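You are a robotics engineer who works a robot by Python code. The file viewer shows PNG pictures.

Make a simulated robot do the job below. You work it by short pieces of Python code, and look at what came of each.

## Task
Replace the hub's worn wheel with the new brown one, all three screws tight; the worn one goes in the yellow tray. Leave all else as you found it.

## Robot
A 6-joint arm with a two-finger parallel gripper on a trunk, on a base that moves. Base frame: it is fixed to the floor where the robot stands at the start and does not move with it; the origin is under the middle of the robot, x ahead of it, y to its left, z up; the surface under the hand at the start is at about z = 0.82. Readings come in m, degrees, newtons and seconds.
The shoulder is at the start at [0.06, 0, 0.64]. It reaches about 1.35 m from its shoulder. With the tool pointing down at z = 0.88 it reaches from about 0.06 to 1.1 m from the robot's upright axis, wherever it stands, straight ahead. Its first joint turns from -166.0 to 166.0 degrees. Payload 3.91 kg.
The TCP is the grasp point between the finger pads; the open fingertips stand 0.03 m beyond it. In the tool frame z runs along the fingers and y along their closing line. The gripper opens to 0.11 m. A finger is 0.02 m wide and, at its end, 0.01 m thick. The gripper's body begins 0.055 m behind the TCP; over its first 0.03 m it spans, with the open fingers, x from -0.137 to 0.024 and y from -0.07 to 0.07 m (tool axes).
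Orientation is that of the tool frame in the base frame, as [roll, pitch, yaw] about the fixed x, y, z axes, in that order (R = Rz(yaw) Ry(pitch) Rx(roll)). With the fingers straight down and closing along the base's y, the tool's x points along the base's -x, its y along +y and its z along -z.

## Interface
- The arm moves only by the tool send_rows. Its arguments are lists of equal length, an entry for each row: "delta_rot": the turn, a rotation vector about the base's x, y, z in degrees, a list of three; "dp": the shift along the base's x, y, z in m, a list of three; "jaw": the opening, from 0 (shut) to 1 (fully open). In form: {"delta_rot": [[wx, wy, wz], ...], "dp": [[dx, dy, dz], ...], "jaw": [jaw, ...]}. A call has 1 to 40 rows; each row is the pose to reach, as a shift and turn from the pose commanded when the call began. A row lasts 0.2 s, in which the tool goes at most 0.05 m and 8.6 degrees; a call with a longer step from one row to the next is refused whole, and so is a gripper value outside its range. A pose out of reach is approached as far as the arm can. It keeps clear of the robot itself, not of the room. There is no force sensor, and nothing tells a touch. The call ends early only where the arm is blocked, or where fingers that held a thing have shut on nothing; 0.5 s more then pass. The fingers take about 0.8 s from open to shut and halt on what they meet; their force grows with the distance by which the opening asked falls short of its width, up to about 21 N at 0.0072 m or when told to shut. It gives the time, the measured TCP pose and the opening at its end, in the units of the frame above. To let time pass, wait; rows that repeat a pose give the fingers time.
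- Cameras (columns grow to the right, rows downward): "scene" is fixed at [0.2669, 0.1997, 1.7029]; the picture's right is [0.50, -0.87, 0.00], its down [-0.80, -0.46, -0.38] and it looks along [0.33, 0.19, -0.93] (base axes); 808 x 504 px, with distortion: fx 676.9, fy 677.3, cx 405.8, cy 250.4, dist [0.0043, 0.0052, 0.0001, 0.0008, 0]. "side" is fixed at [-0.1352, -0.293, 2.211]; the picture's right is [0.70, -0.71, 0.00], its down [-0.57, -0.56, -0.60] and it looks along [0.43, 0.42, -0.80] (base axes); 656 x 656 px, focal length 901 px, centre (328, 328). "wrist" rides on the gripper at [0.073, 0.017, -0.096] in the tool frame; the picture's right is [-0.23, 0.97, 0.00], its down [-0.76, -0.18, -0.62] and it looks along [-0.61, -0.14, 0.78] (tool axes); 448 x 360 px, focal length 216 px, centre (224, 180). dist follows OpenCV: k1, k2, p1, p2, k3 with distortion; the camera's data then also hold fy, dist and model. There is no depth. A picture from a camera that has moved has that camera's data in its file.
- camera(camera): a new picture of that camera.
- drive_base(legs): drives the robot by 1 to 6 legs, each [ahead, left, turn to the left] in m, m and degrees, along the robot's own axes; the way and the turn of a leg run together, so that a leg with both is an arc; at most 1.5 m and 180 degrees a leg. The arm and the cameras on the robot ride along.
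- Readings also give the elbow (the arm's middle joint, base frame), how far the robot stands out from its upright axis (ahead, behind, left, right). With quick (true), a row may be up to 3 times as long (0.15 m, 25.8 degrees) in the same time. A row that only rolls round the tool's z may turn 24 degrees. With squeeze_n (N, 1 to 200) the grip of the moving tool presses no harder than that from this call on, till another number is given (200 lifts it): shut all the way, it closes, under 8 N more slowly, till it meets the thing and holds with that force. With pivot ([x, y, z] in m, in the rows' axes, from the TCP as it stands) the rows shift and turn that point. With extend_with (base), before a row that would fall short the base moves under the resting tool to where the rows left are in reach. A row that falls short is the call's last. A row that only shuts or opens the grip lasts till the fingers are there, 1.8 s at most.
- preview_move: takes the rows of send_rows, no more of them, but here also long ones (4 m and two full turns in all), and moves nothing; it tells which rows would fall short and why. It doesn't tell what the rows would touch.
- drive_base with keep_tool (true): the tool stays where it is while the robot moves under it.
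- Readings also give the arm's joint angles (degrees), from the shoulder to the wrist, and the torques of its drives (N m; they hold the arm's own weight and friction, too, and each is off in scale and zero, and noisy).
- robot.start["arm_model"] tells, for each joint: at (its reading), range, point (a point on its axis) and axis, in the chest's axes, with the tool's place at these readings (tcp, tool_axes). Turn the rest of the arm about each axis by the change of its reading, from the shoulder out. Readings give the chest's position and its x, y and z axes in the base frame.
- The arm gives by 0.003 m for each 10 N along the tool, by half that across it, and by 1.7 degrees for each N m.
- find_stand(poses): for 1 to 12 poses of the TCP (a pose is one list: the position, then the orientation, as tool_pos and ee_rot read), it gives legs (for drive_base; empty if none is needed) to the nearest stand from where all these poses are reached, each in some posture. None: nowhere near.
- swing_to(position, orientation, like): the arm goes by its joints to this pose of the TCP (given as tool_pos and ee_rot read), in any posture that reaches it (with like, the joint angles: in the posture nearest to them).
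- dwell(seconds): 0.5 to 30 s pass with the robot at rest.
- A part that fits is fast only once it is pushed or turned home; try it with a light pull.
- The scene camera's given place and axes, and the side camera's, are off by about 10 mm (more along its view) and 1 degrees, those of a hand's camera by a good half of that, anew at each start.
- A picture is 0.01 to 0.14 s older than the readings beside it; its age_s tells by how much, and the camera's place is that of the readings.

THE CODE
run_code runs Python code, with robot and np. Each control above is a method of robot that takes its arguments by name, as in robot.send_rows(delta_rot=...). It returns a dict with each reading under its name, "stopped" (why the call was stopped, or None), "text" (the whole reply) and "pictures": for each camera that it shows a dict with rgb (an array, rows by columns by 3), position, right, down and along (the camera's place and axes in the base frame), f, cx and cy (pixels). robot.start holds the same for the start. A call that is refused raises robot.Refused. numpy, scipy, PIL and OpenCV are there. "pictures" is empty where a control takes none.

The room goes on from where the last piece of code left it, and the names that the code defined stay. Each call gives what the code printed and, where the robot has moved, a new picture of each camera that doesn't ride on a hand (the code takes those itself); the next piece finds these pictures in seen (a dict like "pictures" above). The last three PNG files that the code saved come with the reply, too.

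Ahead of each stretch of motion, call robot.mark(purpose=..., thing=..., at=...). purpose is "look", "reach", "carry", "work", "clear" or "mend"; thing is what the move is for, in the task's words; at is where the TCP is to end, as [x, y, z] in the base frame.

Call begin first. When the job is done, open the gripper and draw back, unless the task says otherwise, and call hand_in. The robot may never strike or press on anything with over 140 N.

Request:
begin()

```text
The code runs in /workdir/runs/start0.
clock: 0.0
tool_pos: [0.3163, 0.5093, 1.1521]
ee_rot: [-179.9, -0.1, 180.0]
finger_gap: 0.1096
joint angles: [-63.4, -1.4, 0.0, 83.0, 0.0, 98.3, 63.4]
joint torques: [-1.18, -25.98, 1.53, -20.94, -0.14, 0.23, -0.11]
elbow: [0.0733, 0.0299, 1.2348]
robot x, y, heading: [-0.0001, -0.0035, -0.2]
stands out: [0.455, 0.305, 0.579, 0.305]
chest position: [0.0619, 0.0008, 0.639]
chest axes: [[1.0, 0.0, -0.0018], [0.0, 1.0, -0.0017], [0.0018, 0.0017, 1.0]]
at 0 s; pictures: scene, side
```

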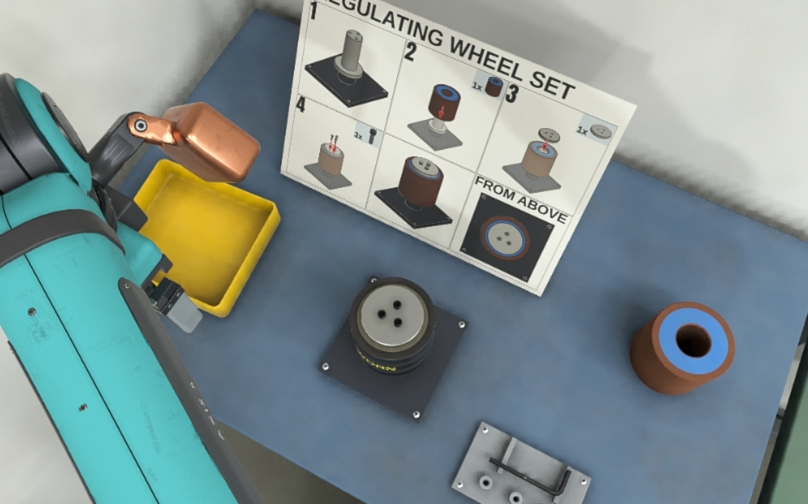

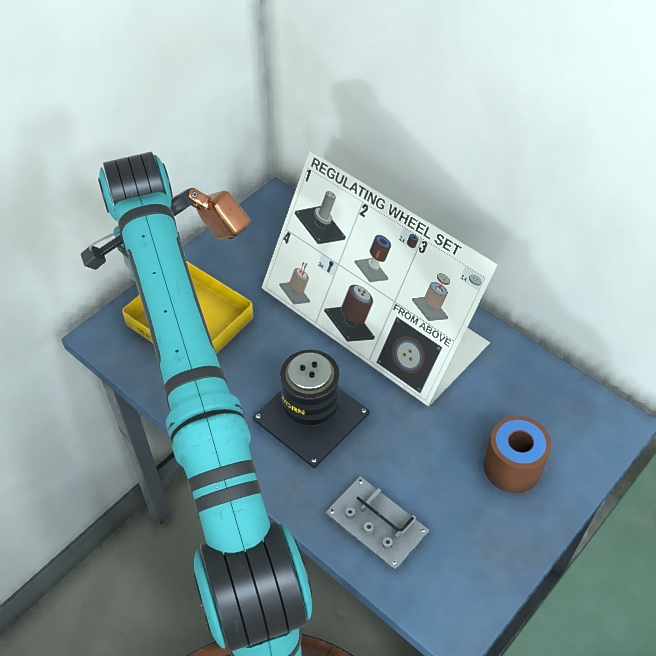

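```python
from PIL import Image
import cv2
print({k:v for k,v in robot.start.items() if k not in('pictures',)})
P=robot.start['pictures']
for k,p in P.items(): print(k,{a:b for a,b in p.items() if a!='rgb'})
def crop(p,box,s,name):
    im=Image.fromarray(p['rgb'] if isinstance(p,dict) else p).crop(box); im=im.resize((im.width*s,im.height*s),Image.BICUBIC); im.save(name)
crop(P['scene'],(270,0,650,300),3,'a.png')
crop(P['scene'],(300,250,610,504),4,'b.png')
w=robot.camera(camera='wrist')
print({k:v for k,v in w.items() if k not in('pictures',)})
w=w['pictures']['wrist'];print({a:b for a,b in w.items() if a!='rgb'})
crop(w,(0,0,448,360),2,'c.png')
```

```text
{'stopped': None, 'text': 'clock: 0.0\ntool_pos: [0.3163, 0.5093, 1.1521]\nee_rot: [-179.9, -0.1, 180.0]\nfinger_gap: 0.1096\njoint angles: [-63.4, -1.4, 0.0, 83.0, 0.0, 98.3, 63.4]\njoint torques: [-1.18, -25.98, 1.53, -20.94, -0.14, 0.23, -0.11]\nelbow: [0.0733, 0.0299, 1.2348]\nrobot x, y, heading: [-0.0001, -0.0035, -0.2]\nstands out: [0.455, 0.305, 0.579, 0.305]\nchest position: [0.0619, 0.0008, 0.639]\nchest axes: [[1.0, 0.0, -0.0018], [0.0, 1.0, -0.0017], [0.0018, 0.0017, 1.0]]', 'clock': 0.0, 'tool_pos': [0.3163, 0.5093, 1.1521], 'ee_rot': [-179.9, -0.1, 180.0], 'finger_gap': 0.1096, 'joint angles': [-63.4, -1.4, 0.0, 83.0, 0.0, 98.3, 63.4], 'joint torques': [-1.18, -25.98, 1.53, -20.94, -0.14, 0.23, -0.11], 'elbow': [0.0733, 0.0299, 1.2348], 'robot x, y, heading': [-0.0001, -0.0035, -0.2], 'stands out': [0.455, 0.305, 0.579, 0.305], 'chest position': [0.0619, 0.0008, 0.639], 'chest axes': [[1.0, 0.0, -0.0018], [0.0, 1.0, -0.0017], [0.0018, 0.0017, 1.0]], 'arm_model': {'at': [-63.38, -1.38, 0.0, 83.04, -0.02, 98.28, 63.38], 'range': [[-164.0, 164.0], [-84.0, 118.0], [0.0, 0.0], [2.0, 147.0], [-164.0, 164.0],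 [-115.0, 115.0], [-172.0, 172.0]], 'point': [[-0.0009, -0.0008, -0.1494], [-0.0012, -0.0011, 0.0006], [-0.0034, -0.0052, 0.1784], [0.0121, 0.0265, 0.5944], [0.0866, 0.1753, 0.666], [0.2515, 0.5043, 0.7208], [0.2516, 0.5045, 0.6508]], 'axis': [[0.0018, 0.0017, -1.0], [-0.894, 0.4481, -0.0009], [0.0, 0.0, 0.0], [-0.894, 0.4481, -0.0009], [0.4431, 0.8843, 0.1474], [-0.894, 0.4481, -0.0013], [0.0027, 0.0025, -1.0]], 'slides': [False, False, False, False, False, False, False], 'tcp': [0.252, 0.5048, 0.5158], 'tool_axes': [[-1.0, 0.0001, -0.0027], [0.0001, 1.0, 0.0025], [0.0027, 0.0025, -1.0]]}}
scene {'position': array([0.2669, 0.1997, 1.7029]), 'right': array([ 0.4992, -0.8665,  0.    ]), 'down': array([-0.8016, -0.4618, -0.3797]), 'along': array([ 0.329 ,  0.1896, -0.9251]), 'f': 676.9, 'cx': 405.8, 'cy': 250.4, 'fy': 677.3, 'dist': array([0.0043, 0.0052, 0.0001, 0.0008, 0.    ]), 'model': 'radial', 'age_s': 0.109}
wrist {'position': array([0.2429, 0.5268, 1.2484]), 'right': array([ 0.2268,  0.9739, -0.0025]), 'down': array([ 0.7616, -0.1758,  0.6237]), 'along': array([ 0.6071, -0.1434, -0.7816]), 'f': 216.0, 'cx': 224.0, 'cy': 180.0, 'age_s': 0.13}
side {'position': array([-0.1352, -0.293 ,  2.211 ]), 'right': array([ 0.6991, -0.715 ,  0.    ]), 'down': array([-0.5702, -0.5575, -0.6034]), 'along': array([ 0.4315,  0.4219, -0.7974]), 'f': 901.2, 'cx': 328.0, 'cy': 328.0, 'age_s': 0.126}
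{'stopped': None, 'text': 'taken', 'taken': ''}
{'position': array([0.2429, 0.5268, 1.2484]), 'right': array([ 0.2268,  0.9739, -0.0025]), 'down': array([ 0.7616, -0.1758,  0.6237]), 'along': array([ 0.6071, -0.1434, -0.7816]), 'f': 216.0, 'cx': 224.0, 'cy': 180.0, 'age_s': 0.13}
at 0 s; pictures: a.png, b.png, c.png
```

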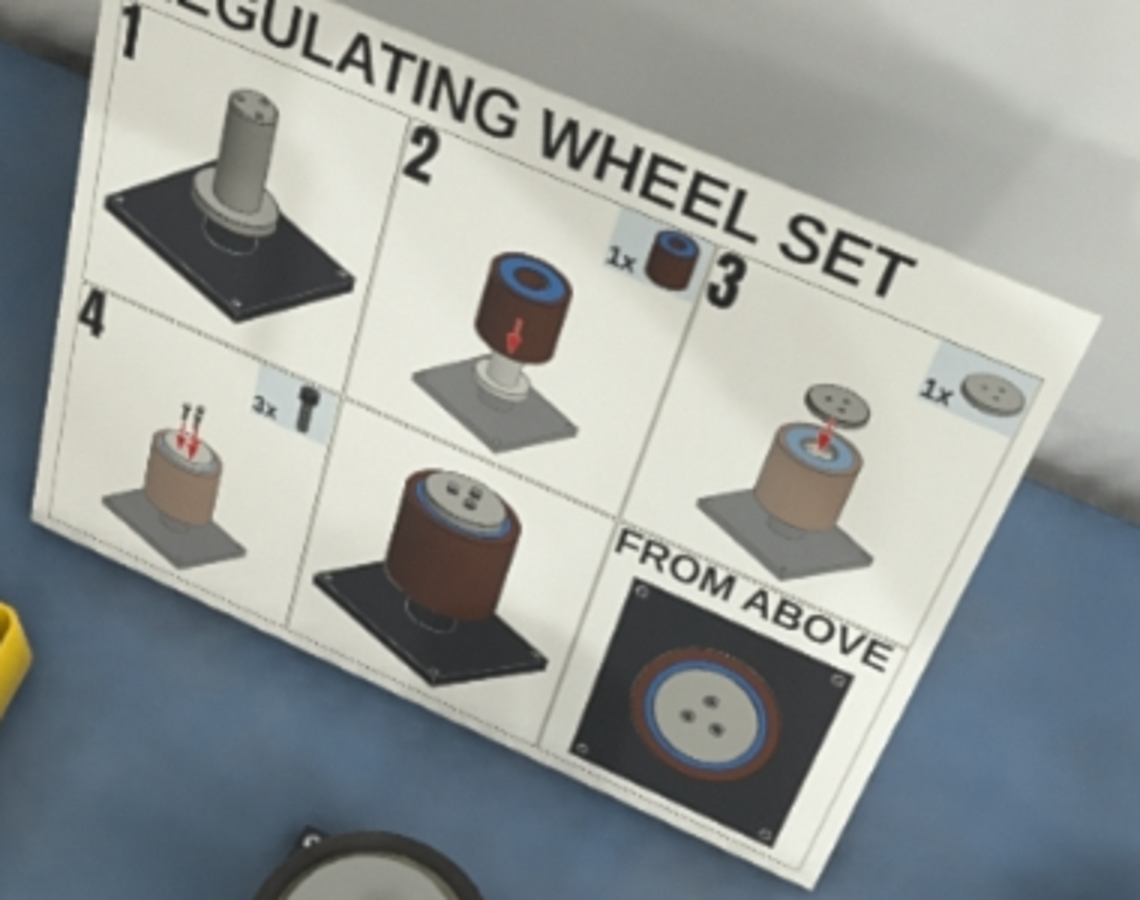

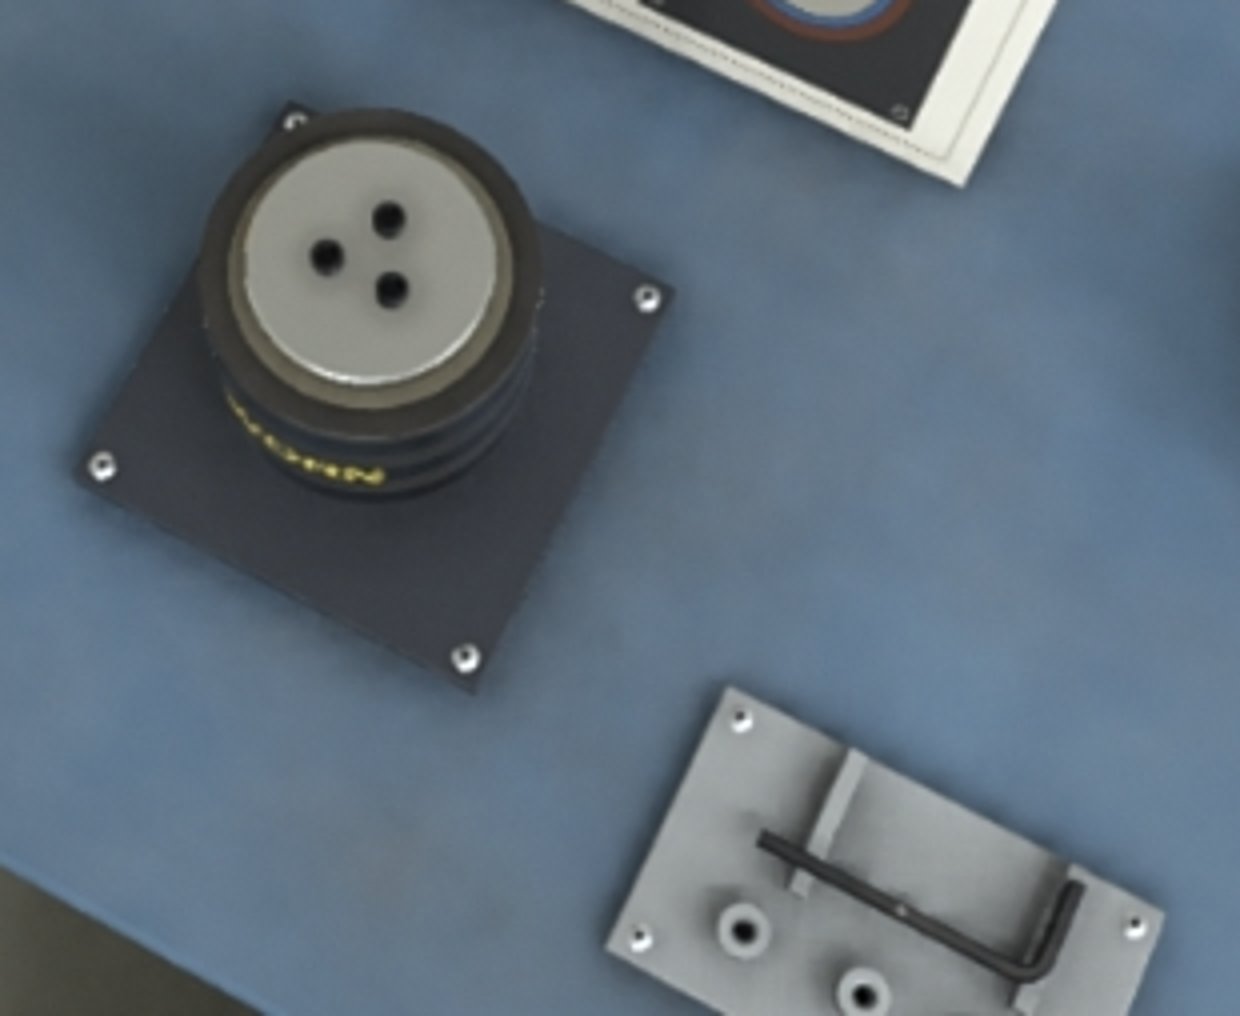

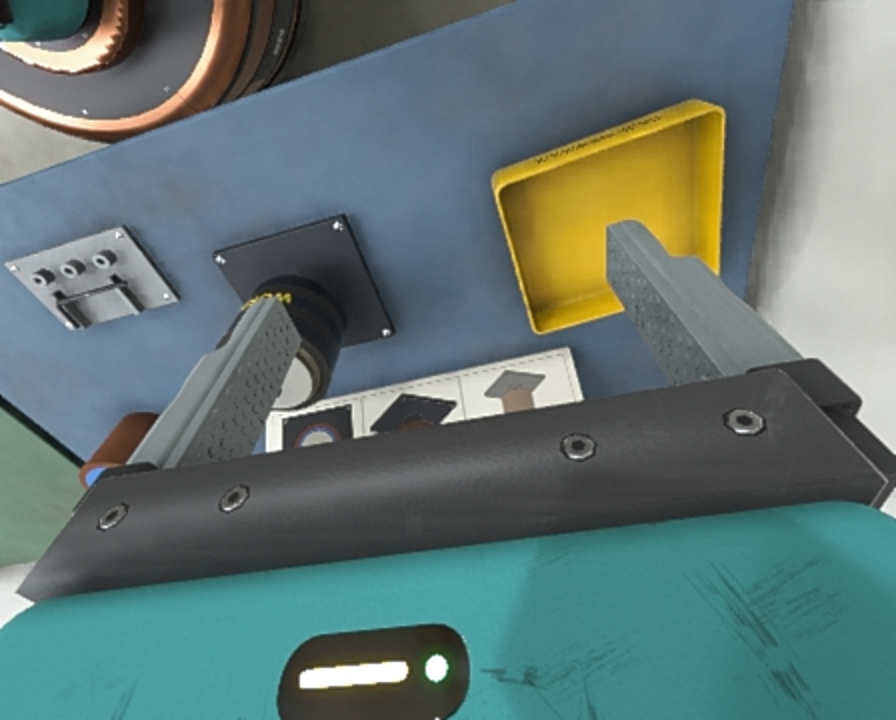

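```python
crop(P['side'],(315,465,445,580),9,'a.png')
crop(P['side'],(245,335,385,475),8,'b.png')
crop(P['scene'],(445,410,600,504),8,'c.png')
```

```text
at 0 s; pictures: a.png, b.png, c.png
```

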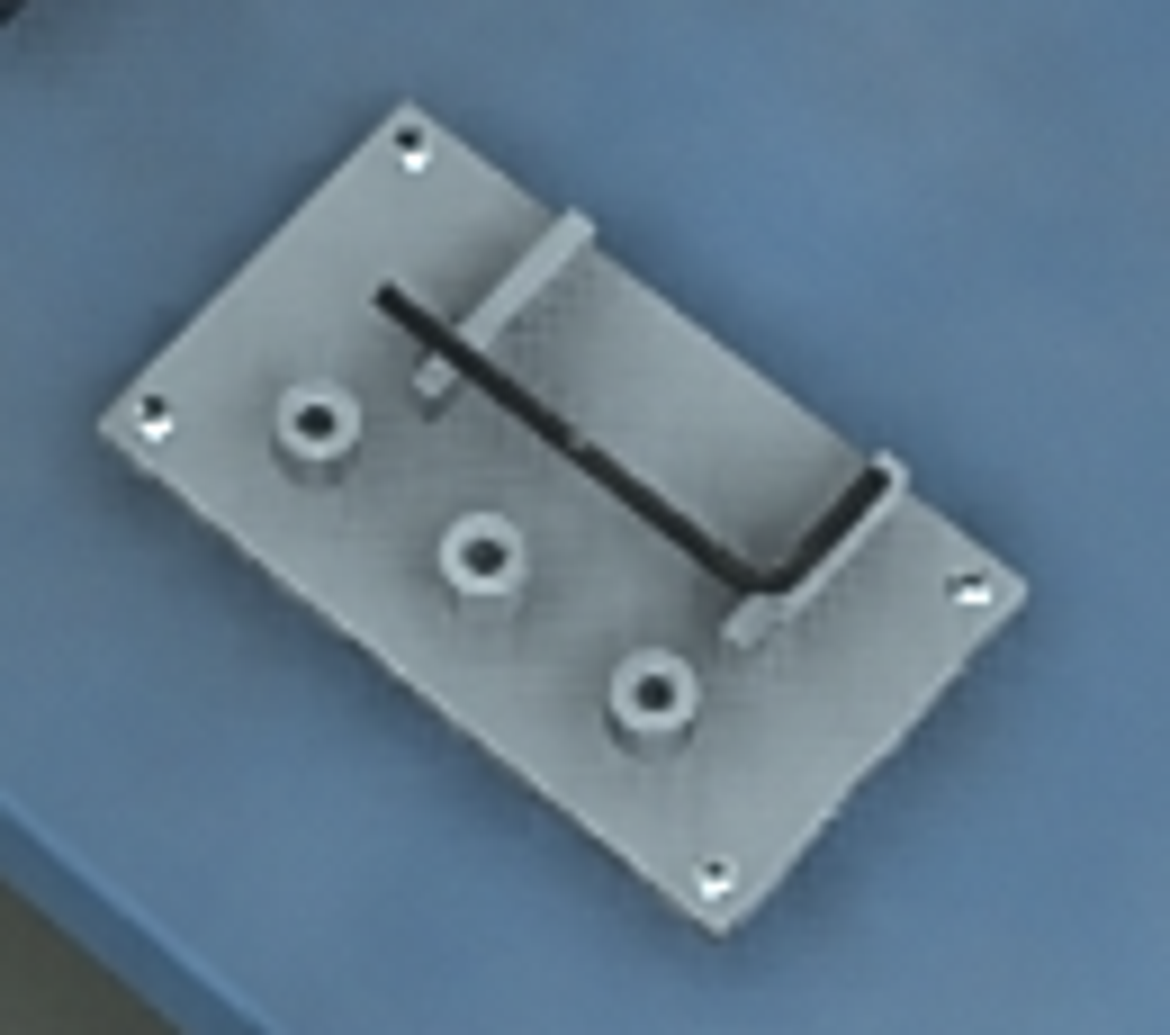

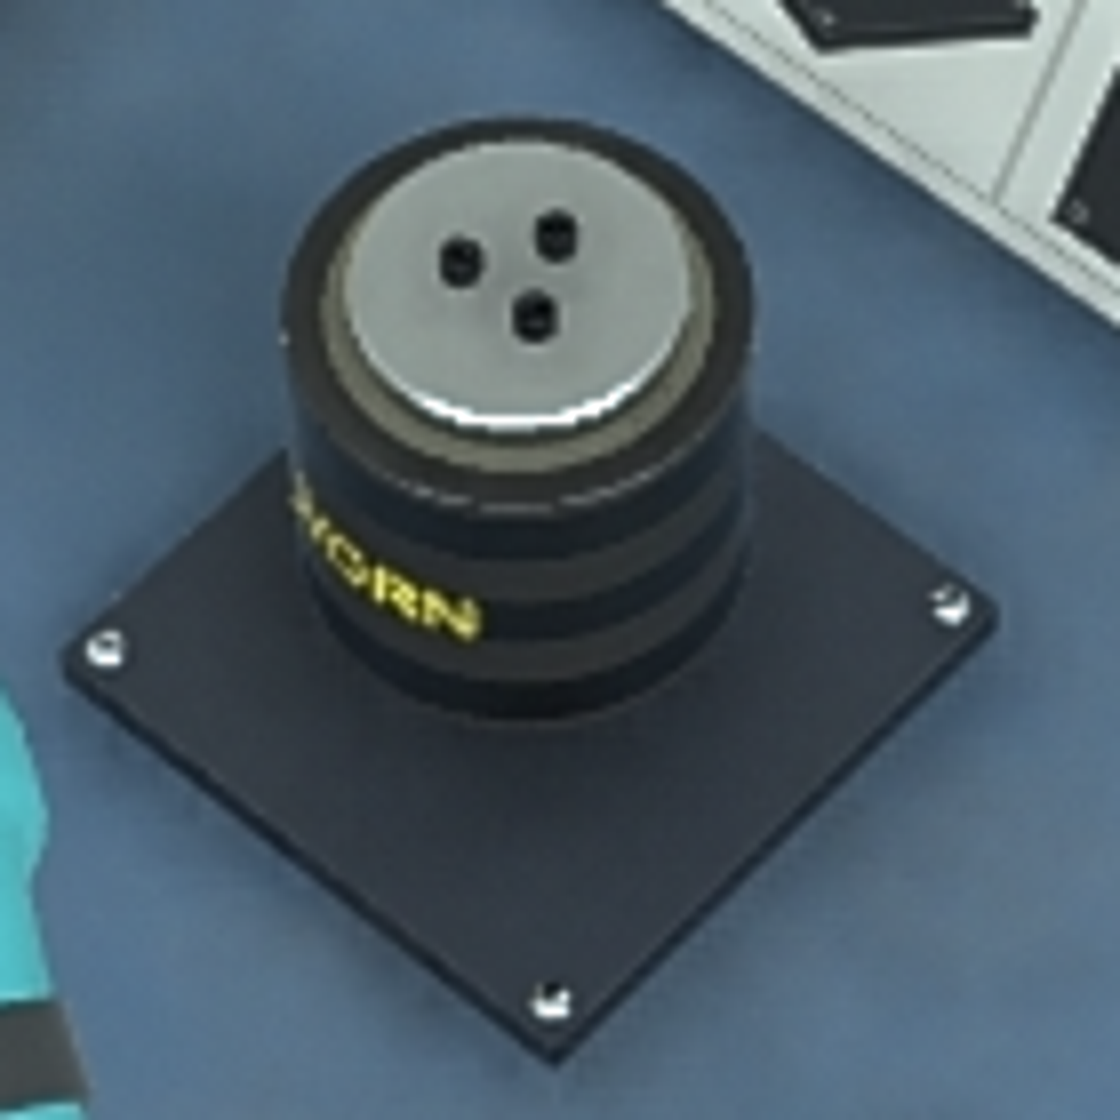

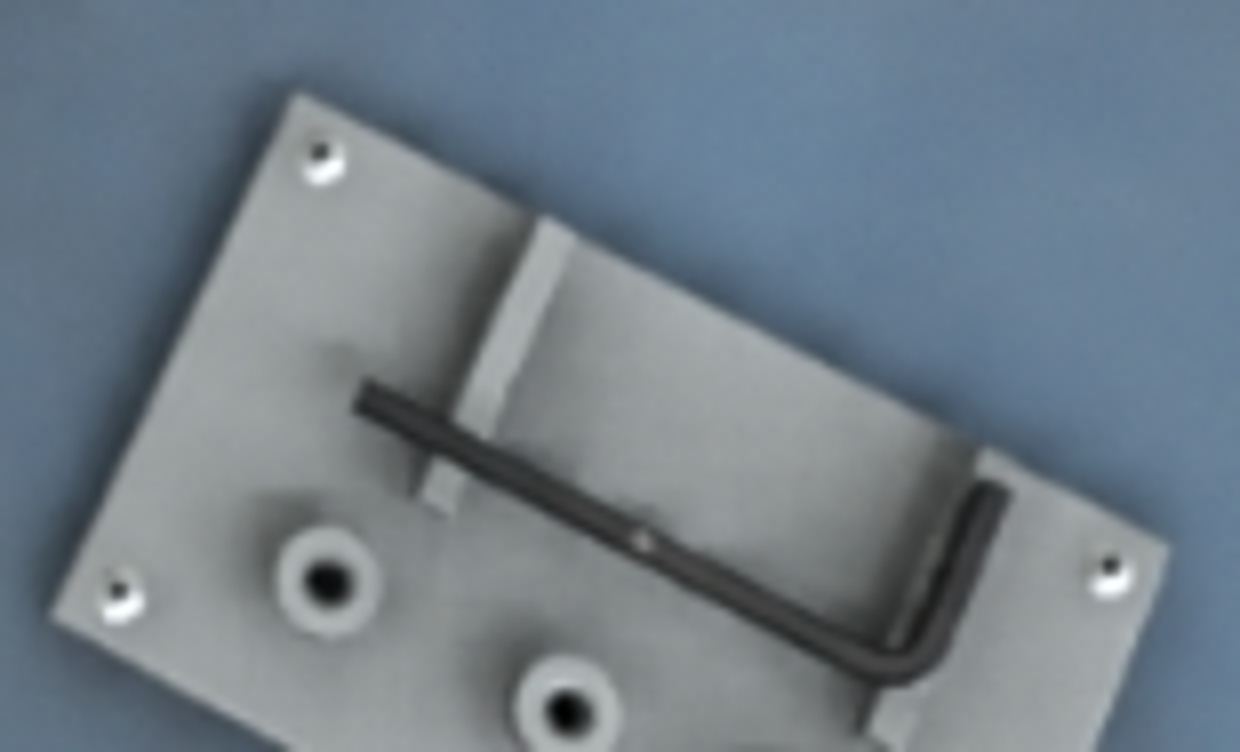

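```python
from scipy.spatial.transform import Rotation as Rot
from scipy.optimize import least_squares
np.set_printoptions(precision=4,suppress=True,linewidth=150)
def ray(p,u,v):
    x=(u-p['cx'])/p['f']; y=(v-p['cy'])/p.get('fy',p['f'])
    if 'dist' in p:
        x,y=cv2.undistortPoints(np.array([[[x,y]]],float),np.eye(3),np.array(p['dist'],float))[0,0]
    d=x*np.array(p['right'])+y*np.array(p['down'])+np.array(p['along'])
    return np.array(p['position'],float),d/np.linalg.norm(d)
def onz(p,u,v,z):
    o,d=ray(p,u,v); return o+d*(z-o[2])/d[2]
def tri(*obs):
    A=np.zeros((3,3));b=np.zeros(3);R=[]
    for p,u,v in obs:
        o,d=ray(p,u,v);M=np.eye(3)-np.outer(d,d);A+=M;b+=M@o;R.append((M,o))
    X=np.linalg.solve(A,b);return X,[round(float(np.linalg.norm(M@(X-o))),4) for M,o in R]
def uc(box,s,x,y): return (box[0]+x/s-0.5,box[1]+y/s-0.5)
S=P['scene'];D=P['side'];W0=w
sb=lambda x,y:uc((300,250),4,x,y); sc=lambda x,y:uc((445,410),8,x,y)
da=lambda x,y:uc((315,465),9,x,y); db=lambda x,y:uc((245,335),8,x,y)
pts={'k_bolt1':(sc(320,152),da(408,138)),'k_bolt2':(sc(119,590),da(153,406)),'k_bolt3':(sc(1110,565),da(970,580)),
'sock1':(sc(328,582),da(316,421)),'sock2':(sc(567,711),da(484,556)),
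'keyend':(sc(362,395),da(380,291)),'keytip':(sc(992,485),da(882,470)),'keydot':(sc(643,540),da(576,437)),
'h_bolt1':(sb(102,463),db(105,642)),'h_bolt2':(sb(465,655),db(551,992)),'h_bolt3':(sb(647,295),db(951,595)),
's1':(sb(326,256),db(461,258)),'s2':(sb(388,218),db(556,231)),'s3':(sb(392,288),db(535,312)),
'new':((693,340),(521,439))}
for k,(a,b) in pts.items(): print(k,*tri((S,*a),(D,*b)))
crop(S,(615,285,750,405),8,'a.png');crop(D,(470,400,570,500),8,'b.png');crop(W0,(0,90,220,250),5,'c.png')
```

```text
k_bolt1 [0.4173 0.1719 0.8307] [0.0004, 0.0004]
k_bolt2 [0.3443 0.1684 0.8296] [0.0005, 0.0005]
k_bolt3 [0.4243 0.0383 0.8271] [0.0011, 0.0011]
sock1 [0.3603 0.142  0.8381] [0.0004, 0.0004]
sock2 [0.3624 0.1022 0.8369] [0.0008, 0.0008]
keyend [0.3863 0.1502 0.8419] [0.0002, 0.0002]
keytip [0.4237 0.0608 0.8405] [0.0014, 0.0014]
keydot [0.3889 0.1039 0.8441] [0.0006, 0.0006]
h_bolt1 [0.3834 0.3886 0.8348] [0.0008, 0.0008]
h_bolt2 [0.3898 0.2559 0.8346] [0.0002, 0.0002]
h_bolt3 [0.5211 0.2611 0.8391] [0.0006, 0.0006]
s1 [0.4455 0.3348 0.9755] [0.0002, 0.0002]
s2 [0.4637 0.3252 0.9763] [0.0, 0.0]
s3 [0.4467 0.3142 0.9756] [0.0002, 0.0002]
new [0.6223 0.0055 0.9127] [0.0032, 0.0032]
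at 0 s; pictures: a.png, b.png, c.png
```

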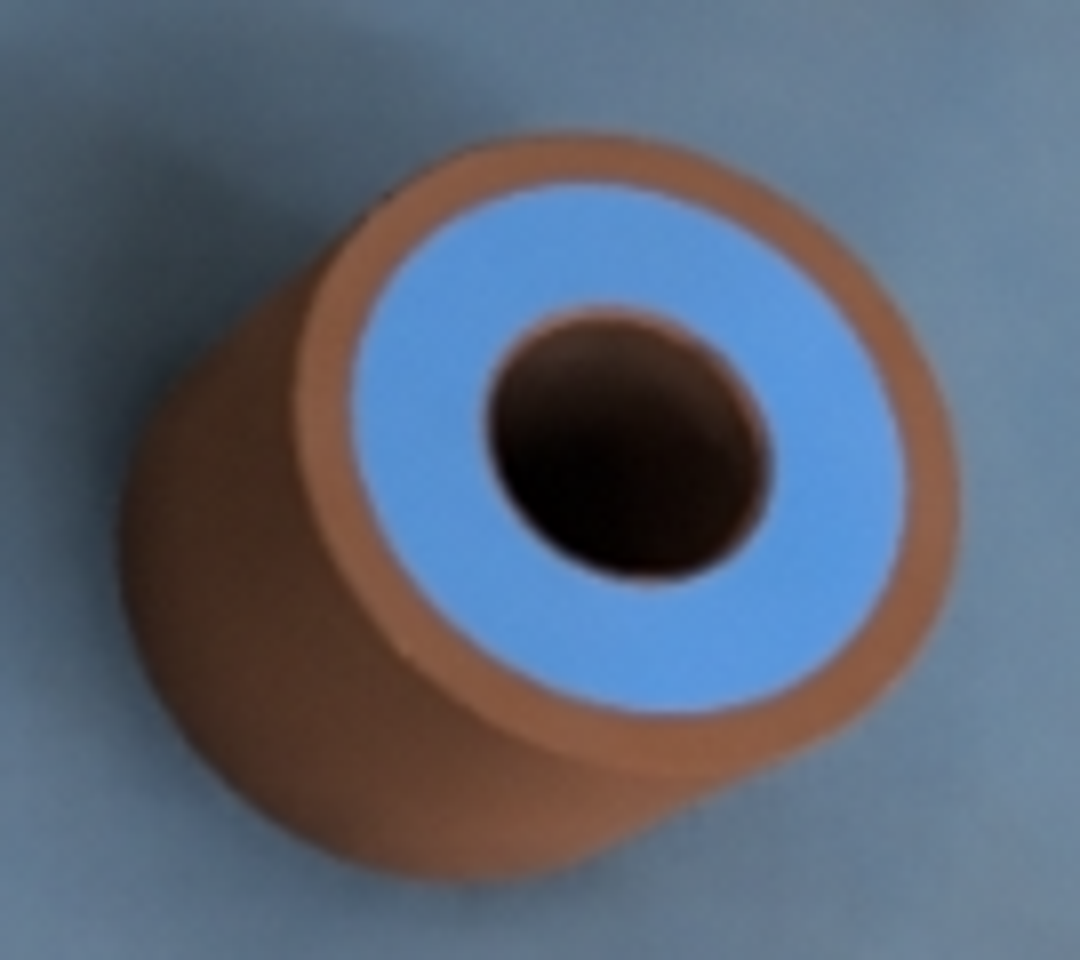

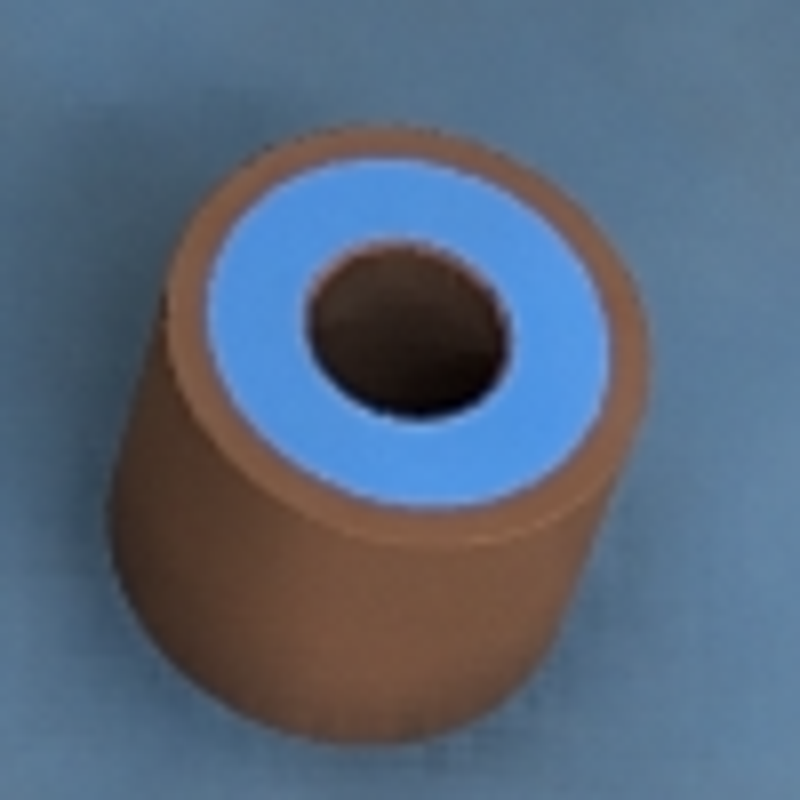

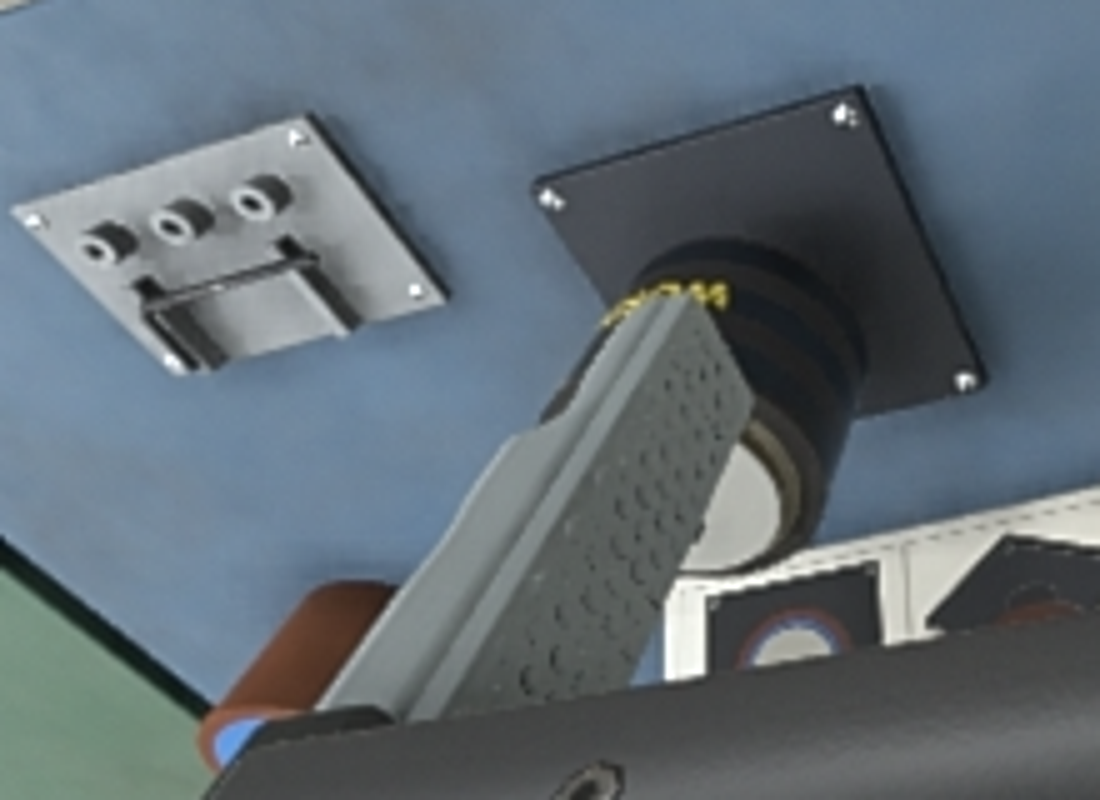

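```python
for k,(a,b) in {'board_br':((541,296),(429,405)),'board_tr':((636,105),(496,265)),'board_bl':((281,173),(262,288)),'tray_far_r':((277,205),(252,302)),'copper':((140,125),(194,195))}.items(): print(k,*tri((S,*a),(D,*b)))
print('table edge',onz(S,220,420,.82),onz(S,370,503,.82),onz(D,62,341,.82),onz(D,275,177,.82),onz(D,655,415,.82))
print('tray',onz(D,123,310,.86),onz(D,252,302,.86),onz(S,222,316,.86),onz(S,163,159,.86),onz(S,277,205,.86))
def avg(cam,n=8):
    ps=[robot.camera(camera=cam)['pictures'][cam] for i in range(n)]
    p=dict(ps[-1]); p['f32']=np.mean([q['rgb'].astype(np.float32) for q in ps],0); p['rgb']=np.clip(p['f32']+.5,0,255).astype(np.uint8)
    p['sd']=float(np.std([q['rgb'].astype(np.float32) for q in ps],0).mean())
    return p
import time
t=time.time();W0=avg('wrist');print(W0['sd'],time.time()-t)
t=time.time();S0=avg('scene');D0=avg('side');print(S0['sd'],D0['sd'],time.time()-t)
crop(W0,(40,125,170,250),8,'a.png');crop(W0,(290,95,440,215),8,'b.png')
def gam(p,g=0.5): return (255*(np.clip(p['f32'],0,255)/255)**g).astype(np.uint8)
crop(gam(S0),(368,292,412,334),22,'c.png')
```

```text
board_br [0.6127 0.1858 0.8304] [0.0019, 0.0019]
board_tr [0.761  0.1956 1.0836] [0.0016, 0.0016]
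board_bl [0.5876 0.5943 0.8395] [0.0013, 0.0013]
tray_far_r [0.5253 0.5495 0.8899] [0.0022, 0.0022]
copper [0.4043 0.5039 1.2835] [0.0021, 0.0021]
table edge [0.2594 0.4696 0.82  ] [0.2701 0.2522 0.82  ] [0.2391 0.7853 0.82  ] [0.8355 0.8204 0.82  ] [ 0.8892 -0.1164  0.82  ]
tray [0.3531 0.7317 0.86  ] [0.5386 0.5701 0.86  ] [0.3684 0.5329 0.86  ] [0.5158 0.7425 0.86  ] [0.5365 0.5609 0.86  ]
5.081333637237549 2.3884053230285645
0.7051084041595459 0.7278985977172852 9.591691255569458
at 0 s; pictures: a.png, b.png, c.png
```

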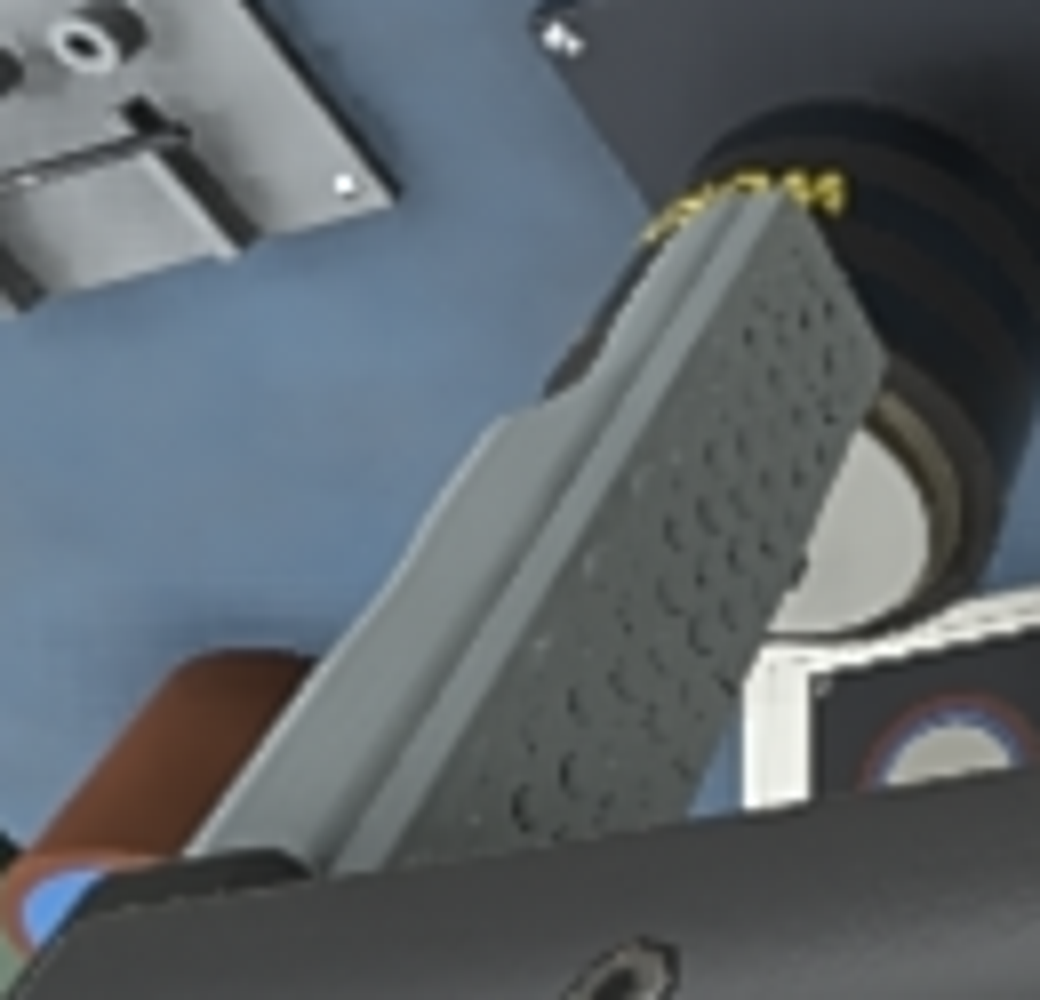

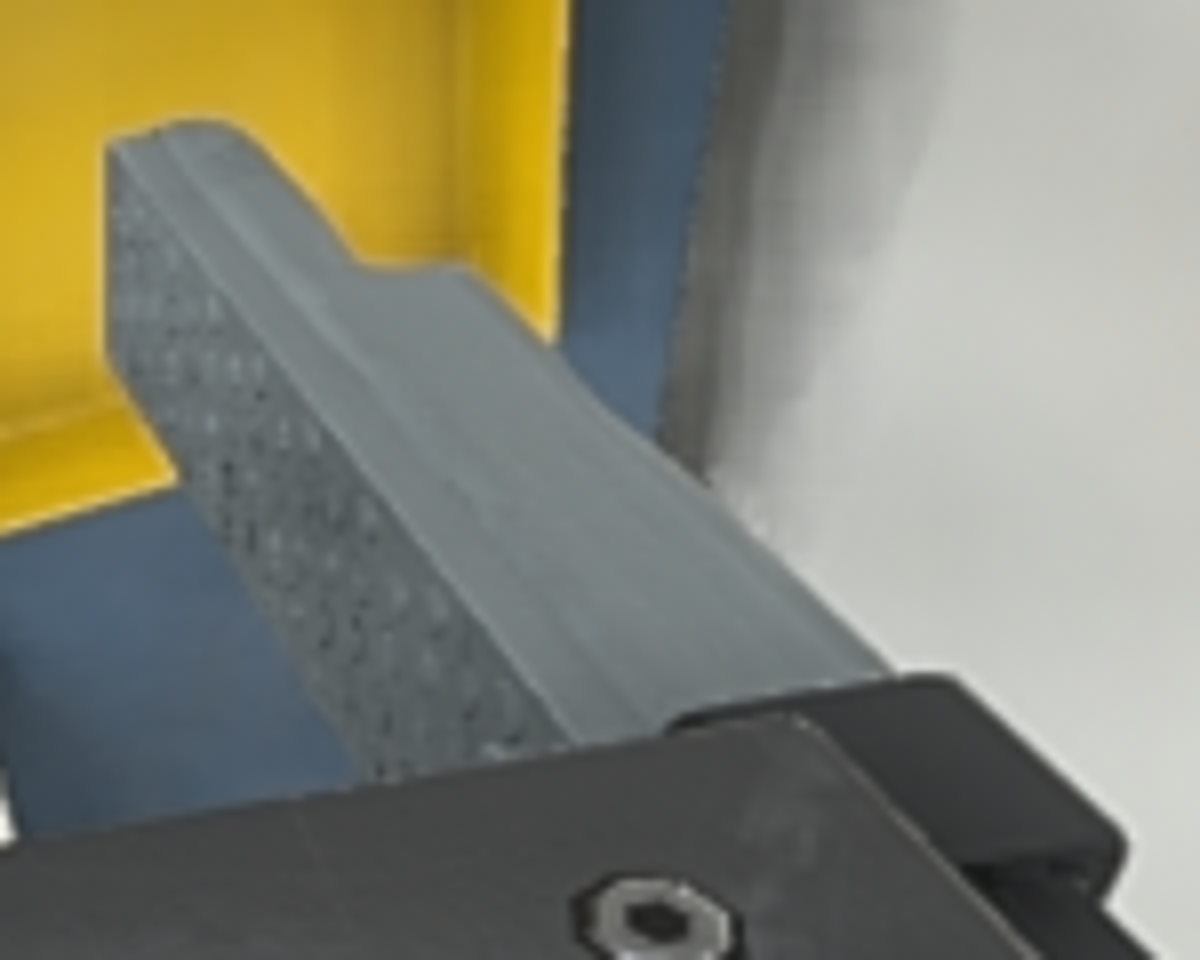

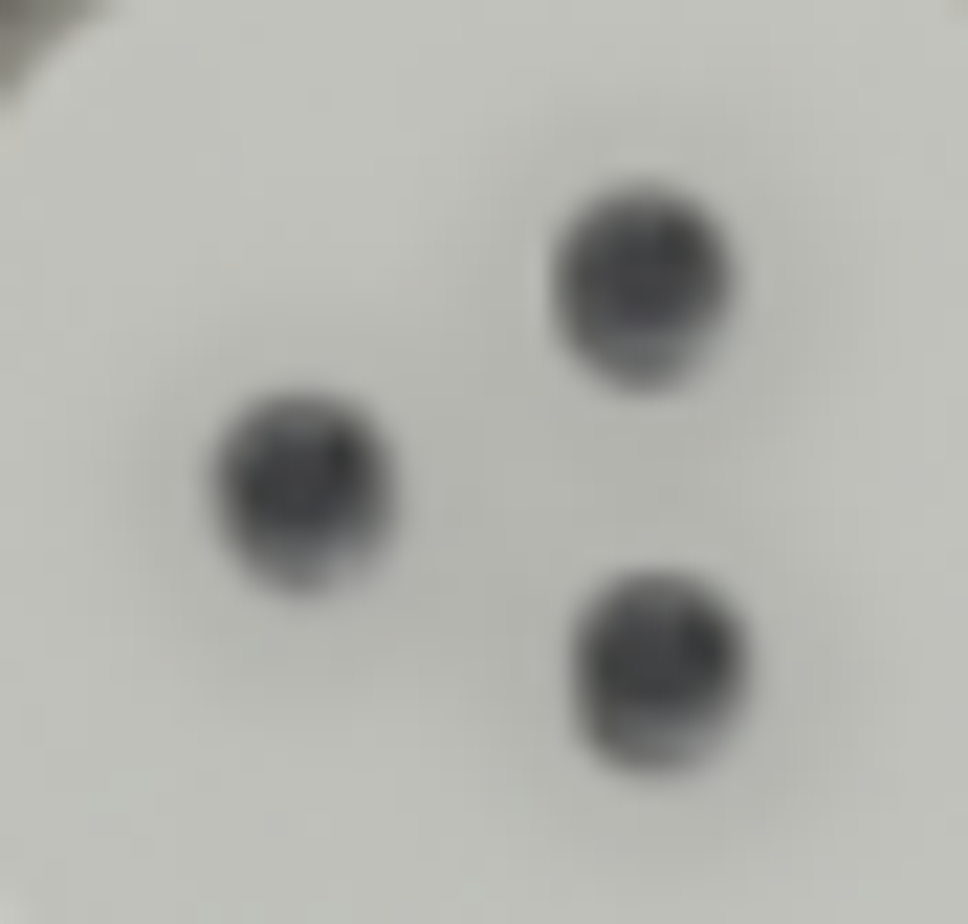

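```python
from scipy.spatial.transform import Slerp
AM=robot.start['arm_model']; CH=np.array(robot.start['chest position']); CA=np.array(robot.start['chest axes']).T
def rv(ax,deg): ax=np.array(ax,float); return Rot.from_rotvec(ax/np.linalg.norm(ax)*np.radians(deg)).as_matrix()
def Rz(d): return rv([0,0,1],d)
def e2R(e): return Rot.from_euler('xyz',e,degrees=True).as_matrix()
def R2e(R): return Rot.from_matrix(R).as_euler('xyz',degrees=True)
def lg(R): return np.degrees(Rot.from_matrix(R).as_rotvec())
def fk(q,allp=False):
    R=np.eye(3);t=np.zeros(3);J=[]
    for i in range(7):
        a=np.array(AM['axis'][i]);p=np.array(AM['point'][i])
        J.append((CH+CA@(R@p+t),CA@R@a))
        if np.linalg.norm(a)<.5: continue
        Ri=rv(a,q[i]-AM['at'][i]);ti=p-Ri@p
        t=R@ti+t;R=R@Ri
    pos=CH+CA@(R@np.array(AM['tcp'])+t);Rt=CA@R@np.array(AM['tool_axes']).T
    return (pos,Rt,J) if allp else (pos,Rt)
def ik(p,R,q0):
    idx=[0,1,3,4,5,6]
    def f(x):
        q=np.zeros(7);q[idx]=x;a,B=fk(q);return np.r_[(a-p)*300,lg(B@R.T)]
    r=least_squares(f,np.array(q0,float)[idx]);q=np.zeros(7);q[idx]=r.x;return q
q0=robot.start['joint angles'];print(fk(q0))
RD=np.diag([-1.,1,-1])
def ikpath(poses,q,n=6):
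    p0,R0=fk(q)
    for p,R in poses:
        for s in np.linspace(0,1,n+1)[1:]:
            q=ik(p0+(np.array(p)-p0)*s,Rot.from_rotvec(np.radians(lg(R@R0.T))*s).as_matrix()@R0,q)
        p0,R0=np.array(p),R;print(np.round(p,3),np.round(q,1))
    return q
for a in (30,45):
    Rp=rv([0,1,0],-a)@Rz(92.5)@RD
    K=np.array([.389,.11,.842]);pp=K-Rp[:,2]*.024
    L=[(pp,Rp),(pp+[0,0,.15],Rp)]
    for h in (110,90,60,30,0,-30):
        Ru=Rz(h-180)@rv([0,1,0],90)@rv([0,1,0],-a)@Rz(90)@RD
        L.append((np.array([.452,.325,1.008])-Ru[:,0]*.055-Ru[:,2]*.024,Ru))
    print(a);ikpath(L,q0)
```

```text
(array([0.3145, 0.5064, 1.1541]), array([[-1.    ,  0.0001,  0.0009],
       [ 0.    ,  1.    ,  0.0016],
       [-0.0009,  0.0016, -1.    ]]))
30
[0.377 0.11  0.863] [-27.3 -34.4   0.  141.3 -18.1  47.4 -55.9]
[0.377 0.11  1.013] [-27.3 -35.6   0.  126.1 -14.9  63.1 -61.6]
[0.511 0.324 1.02 ] [-17.2  -4.8   0.  111.3  60.4  84.2 -15.8]
[0.507 0.304 1.02 ] [-15.9 -11.7   0.  117.8  63.5  68.5  -6.7]
[0.489 0.28  1.02 ] [-20.3 -22.1   0.  125.7  59.2  40.   15.4]
[0.461 0.267 1.02 ] [-35.9 -28.4   0.  129.5 -15.3  19.6 107.3]
[0.431 0.27  1.02 ] [-54.5 -25.4   0.  127.8 -61.7  53.2 173. ]
[0.406 0.288 1.02 ] [-63.  -15.8   0.  121.1 -60.3  84.9 194.8]
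45
[0.372 0.11  0.859] [-33.5 -38.7   0.  146.9 -38.7  38.7 -35.3]
[0.372 0.11  1.009] [-33.5 -40.4   0.  131.8 -29.4  52.6 -48.5]
[0.509 0.328 1.025] [-21.1  -5.6   0.  107.1  45.7  81.1  -7.5]
[0.507 0.308 1.025] [-20.1 -11.3   0.  112.4  45.7  68.    6.3]
[0.491 0.283 1.025] [-23.8 -19.7   0.  119.1  34.7  47.3  37.5]
[0.465 0.269 1.025] [-35.2 -24.9   0.  122.5  -6.1  37.6  98.5]
[0.435 0.27  1.025] [-49.7 -23.5   0.  121.6 -40.3  56.4 155. ]
[0.41  0.286 1.025] [-58.1 -16.5   0.  116.7 -45.6  81.5 185.9]
at 0 s; pictures: none, as the robot has not moved
```

```python
class St: pass
st=St(); st.p=np.array(robot.start['tool_pos']); st.R=e2R(robot.start['ee_rot']); st.j=1.0; st.r=robot.start
LOG=[]
def send(rows,verbose=True,**kw):
    for i in range(0,len(rows),40):
        ch=rows[i:i+40]
        r=robot.send_rows(delta_rot=[lg(R@st.R.T).tolist() for p,R,j in ch],dp=[(p-st.p).tolist() for p,R,j in ch],jaw=[float(np.clip(j,0,1)) for p,R,j in ch],**kw)
        st.p,st.R,st.j=ch[-1];st.r=r
        LOG.append((st.p.copy(),st.R.copy(),{k:v for k,v in r.items() if k!='pictures'}))
        if r['stopped']: print('STOPPED',r['text']);break
    if verbose: rep()
    return r
def rep():
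    r=st.r;print('t',r['clock'],'pos',r['tool_pos'],'err mm',np.round((np.array(r['tool_pos'])-st.p)*1e3,1),'deg',np.round(lg(e2R(r['ee_rot'])@st.R.T),2),'gap',r['finger_gap'],'q',r['joint angles'],'tau',r['joint torques'])
def plan(wps,v=.04,w=7.5,smooth=0,minrows=1):
    # wps: (p,R,jaw); dense polyline, optional corner rounding, resampled by the row limits
    ps=[st.p];Rs=[st.R];js=[st.j]
    for p,R,j in wps:
        ps.append(ps[-1] if p is None else np.array(p,float));Rs.append(Rs[-1] if R is None else R);js.append(js[-1] if j is None else j)
    T=[0]
    for i in range(1,len(ps)): T.append(T[-1]+max(np.linalg.norm(ps[i]-ps[i-1])/v,np.linalg.norm(lg(Rs[i]@Rs[i-1].T))/w,1e-3))
    n=max(minrows,int(np.ceil(T[-1]-1e-6)));sl=Slerp(T,Rot.from_matrix(np.array(Rs)));ps=np.array(ps);rows=[]
    for t in np.linspace(0,T[-1],n+1)[1:]:
        h=min(smooth,t,T[-1]-t);ts=np.clip(np.linspace(t-h,t+h,9),0,T[-1])
        rows.append((np.array([np.interp(ts,T,ps[:,k]).mean() for k in range(3)]),sl(ts).mean().as_matrix(),float(np.interp(t,T,js))))
    return rows
def go(wps,v=.04,w=7.5,smooth=0,minrows=1,**kw): return send(plan(wps,v,w,smooth,minrows),**kw)
V={}
def shot(name,n=10,fixed=False):
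    p=avg('wrist',n);p['tp']=np.array(st.r['tool_pos']);p['tR']=e2R(st.r['ee_rot']);p['cp']=st.p.copy();p['cR']=st.R.copy();p['gap']=st.r['finger_gap'];p['q']=st.r['joint angles'];V[name]=p
    if fixed: p['scene']=avg('scene',2);p['side']=avg('side',2)
    return p
shot('w0')
robot.mark(purpose='reach',thing='hex key',at=[.377,.11,.863])
go([([.41,.42,1.10],Rz(20)@RD,.85)])
p=shot('w1',fixed=True);crop(p,(0,0,448,260),3,'a.png');print(st.r['pictures'].keys())
```

```text
t 2.1 pos [0.4105, 0.4162, 1.0995] err mm [ 0.5 -3.8 -0.5] deg [ 0.35 -0.09  0.1 ] gap 0.0931 q [-50.0, -4.8, 0.0, 92.0, 0.1, 92.4, 29.9] tau [-2.24, -22.77, 0.72, -21.5, -0.28, 0.15, -0.08]
dict_keys([])
at 2 s; pictures: scene, side, a.png
```

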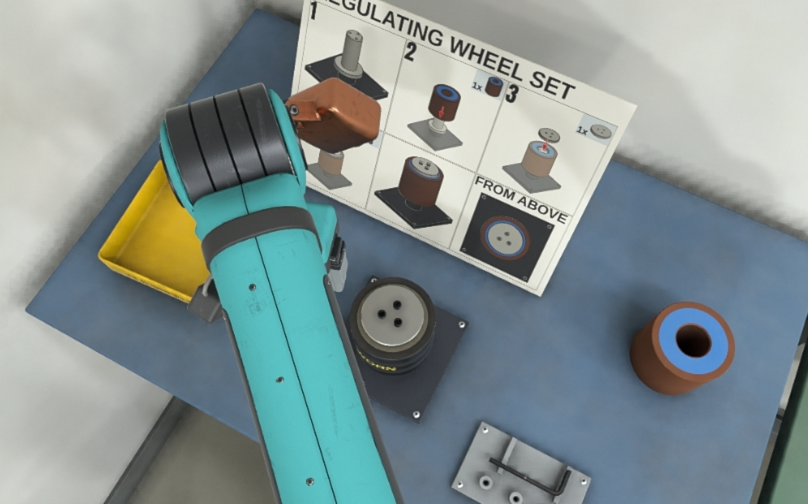

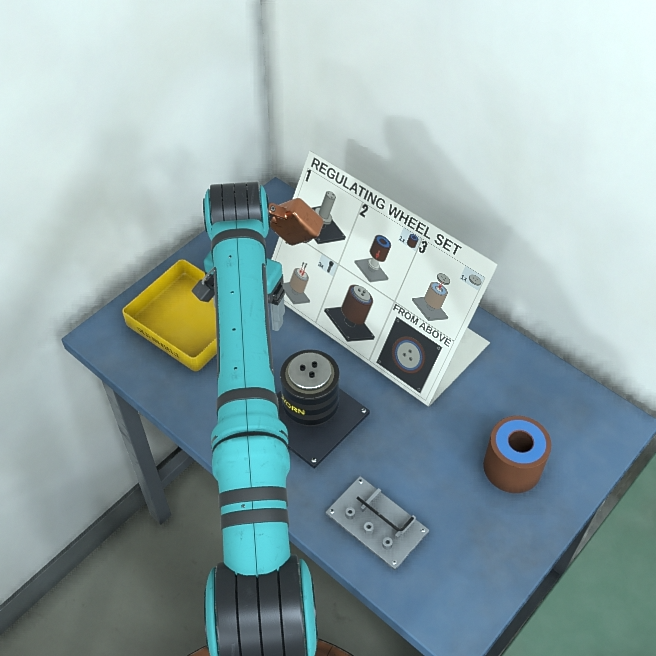

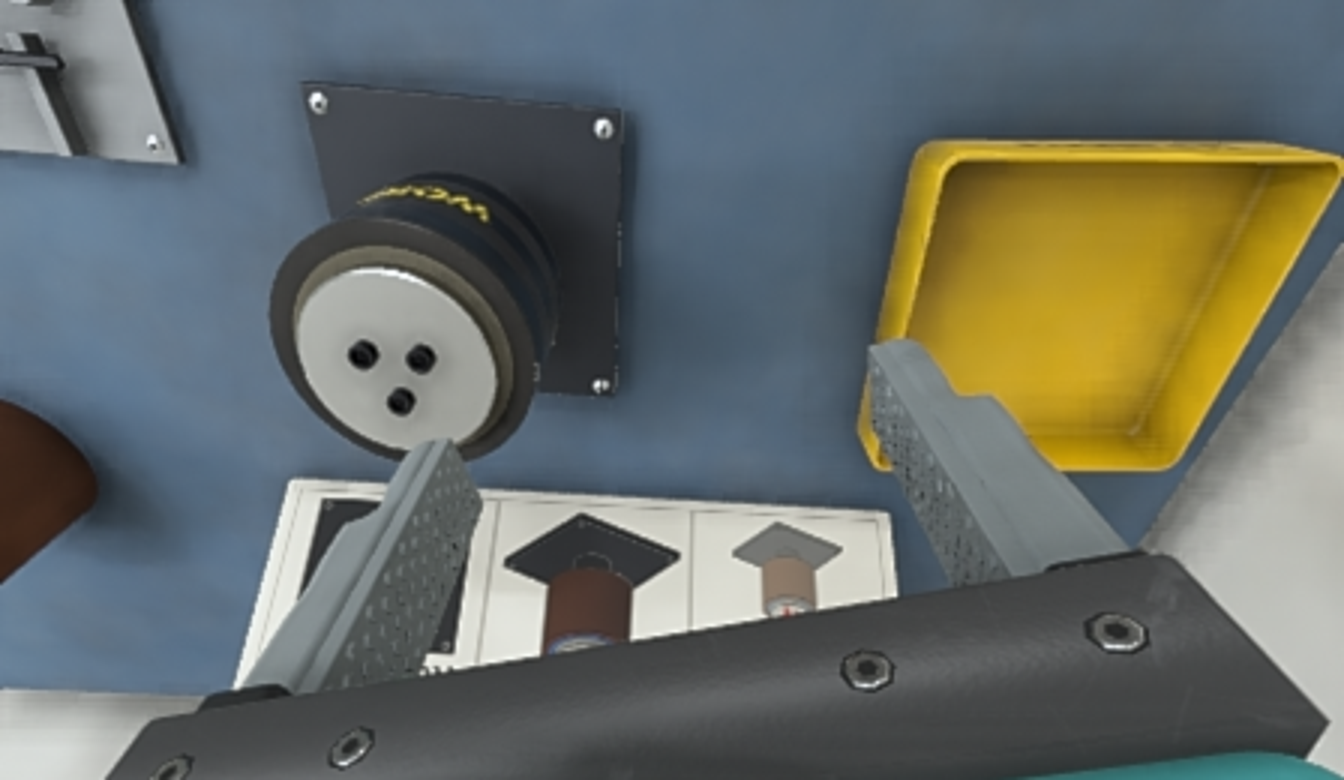

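```python
print(st.r['text'])
def camR(p): return np.array([p['right'],p['down'],p['along']]).T
def he(p):
    print('cam in tool',p['tR'].T@(p['position']-p['tp']),lg(p['tR'].T@camR(p)),'fk',fk(p['q'])[0]-p['cp'],lg(fk(p['q'])[1]@p['cR'].T))
go([([.467,.345,1.025],Rz(45)@RD,.7)])
p=shot('w2',n=24,fixed=True);crop(p,(0,0,448,260),3,'a.png')
for k in V: he(V[k])
print(st.r['text'])
```

```text
clock: 2.1
tool_pos: [0.4105, 0.4162, 1.0995]
ee_rot: [179.7, 0.2, -159.9]
finger_gap: 0.0931
joint angles: [-50.0, -4.8, 0.0, 92.0, 0.1, 92.4, 29.9]
joint torques: [-2.24, -22.77, 0.72, -21.5, -0.28, 0.15, -0.08]
elbow: [0.0573, -0.0013, 1.2317]
joints allow a turn about the tool's z of: [140.0, -200.0]
robot x, y, heading: [-0.0001, -0.0035, -0.2]
stands out: [0.567, 0.305, 0.478, 0.305]
chest position: [0.062, 0.0005, 0.639]
chest axes: [[1.0, -0.0001, -0.002], [0.0001, 1.0, -0.0013], [0.002, 0.0013, 1.0]]
t 3.5 pos [0.4646, 0.3463, 1.0266] err mm [-2.4  1.3  1.6] deg [ 0.07 -0.07  0.1 ] gap 0.0768 q [-40.5, -6.4, 0.0, 101.3, 0.0, 84.8, -4.6] tau [-2.1, -21.32, 1.15, -21.13, -0.11, 0.09, -0.17]
cam in tool [ 0.0736  0.0173 -0.0962] [-27.4704 -34.6438  98.6958] fk [-0.0018 -0.0029  0.002 ] [ 0.1905 -0.1518 -0.003 ]
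cam in tool [ 0.0714  0.0177 -0.0966] [-27.44   -34.4859  98.8953] fk [-0.001  -0.0047  0.0021] [ 0.3701 -0.1877  0.102 ]
cam in tool [ 0.0727  0.0155 -0.0974] [-27.4554 -34.65    98.7991] fk [-0.0031 -0.001   0.0032] [ 0.1935 -0.2347  0.0978]
clock: 3.5
tool_pos: [0.4646, 0.3463, 1.0266]
ee_rot: [180.0, 0.1, -134.9]
finger_gap: 0.0768
joint angles: [-40.5, -6.4, 0.0, 101.3, 0.0, 84.8, -4.6]
joint torques: [-2.1, -21.32, 1.15, -21.13, -0.11, 0.09, -0.17]
elbow: [0.0448, -0.0131, 1.2348]
joints allow a turn about the tool's z of: [170.0, -160.0]
robot x, y, heading: [-0.0001, -0.0035, -0.2]
stands out: [0.619, 0.305, 0.446, 0.305]
chest position: [0.062, 0.0004, 0.6389]
chest axes: [[1.0, 0.0001, -0.0021], [-0.0001, 1.0, -0.001], [0.0021, 0.001, 1.0]]
at 4 s; pictures: scene, side, a.png
```

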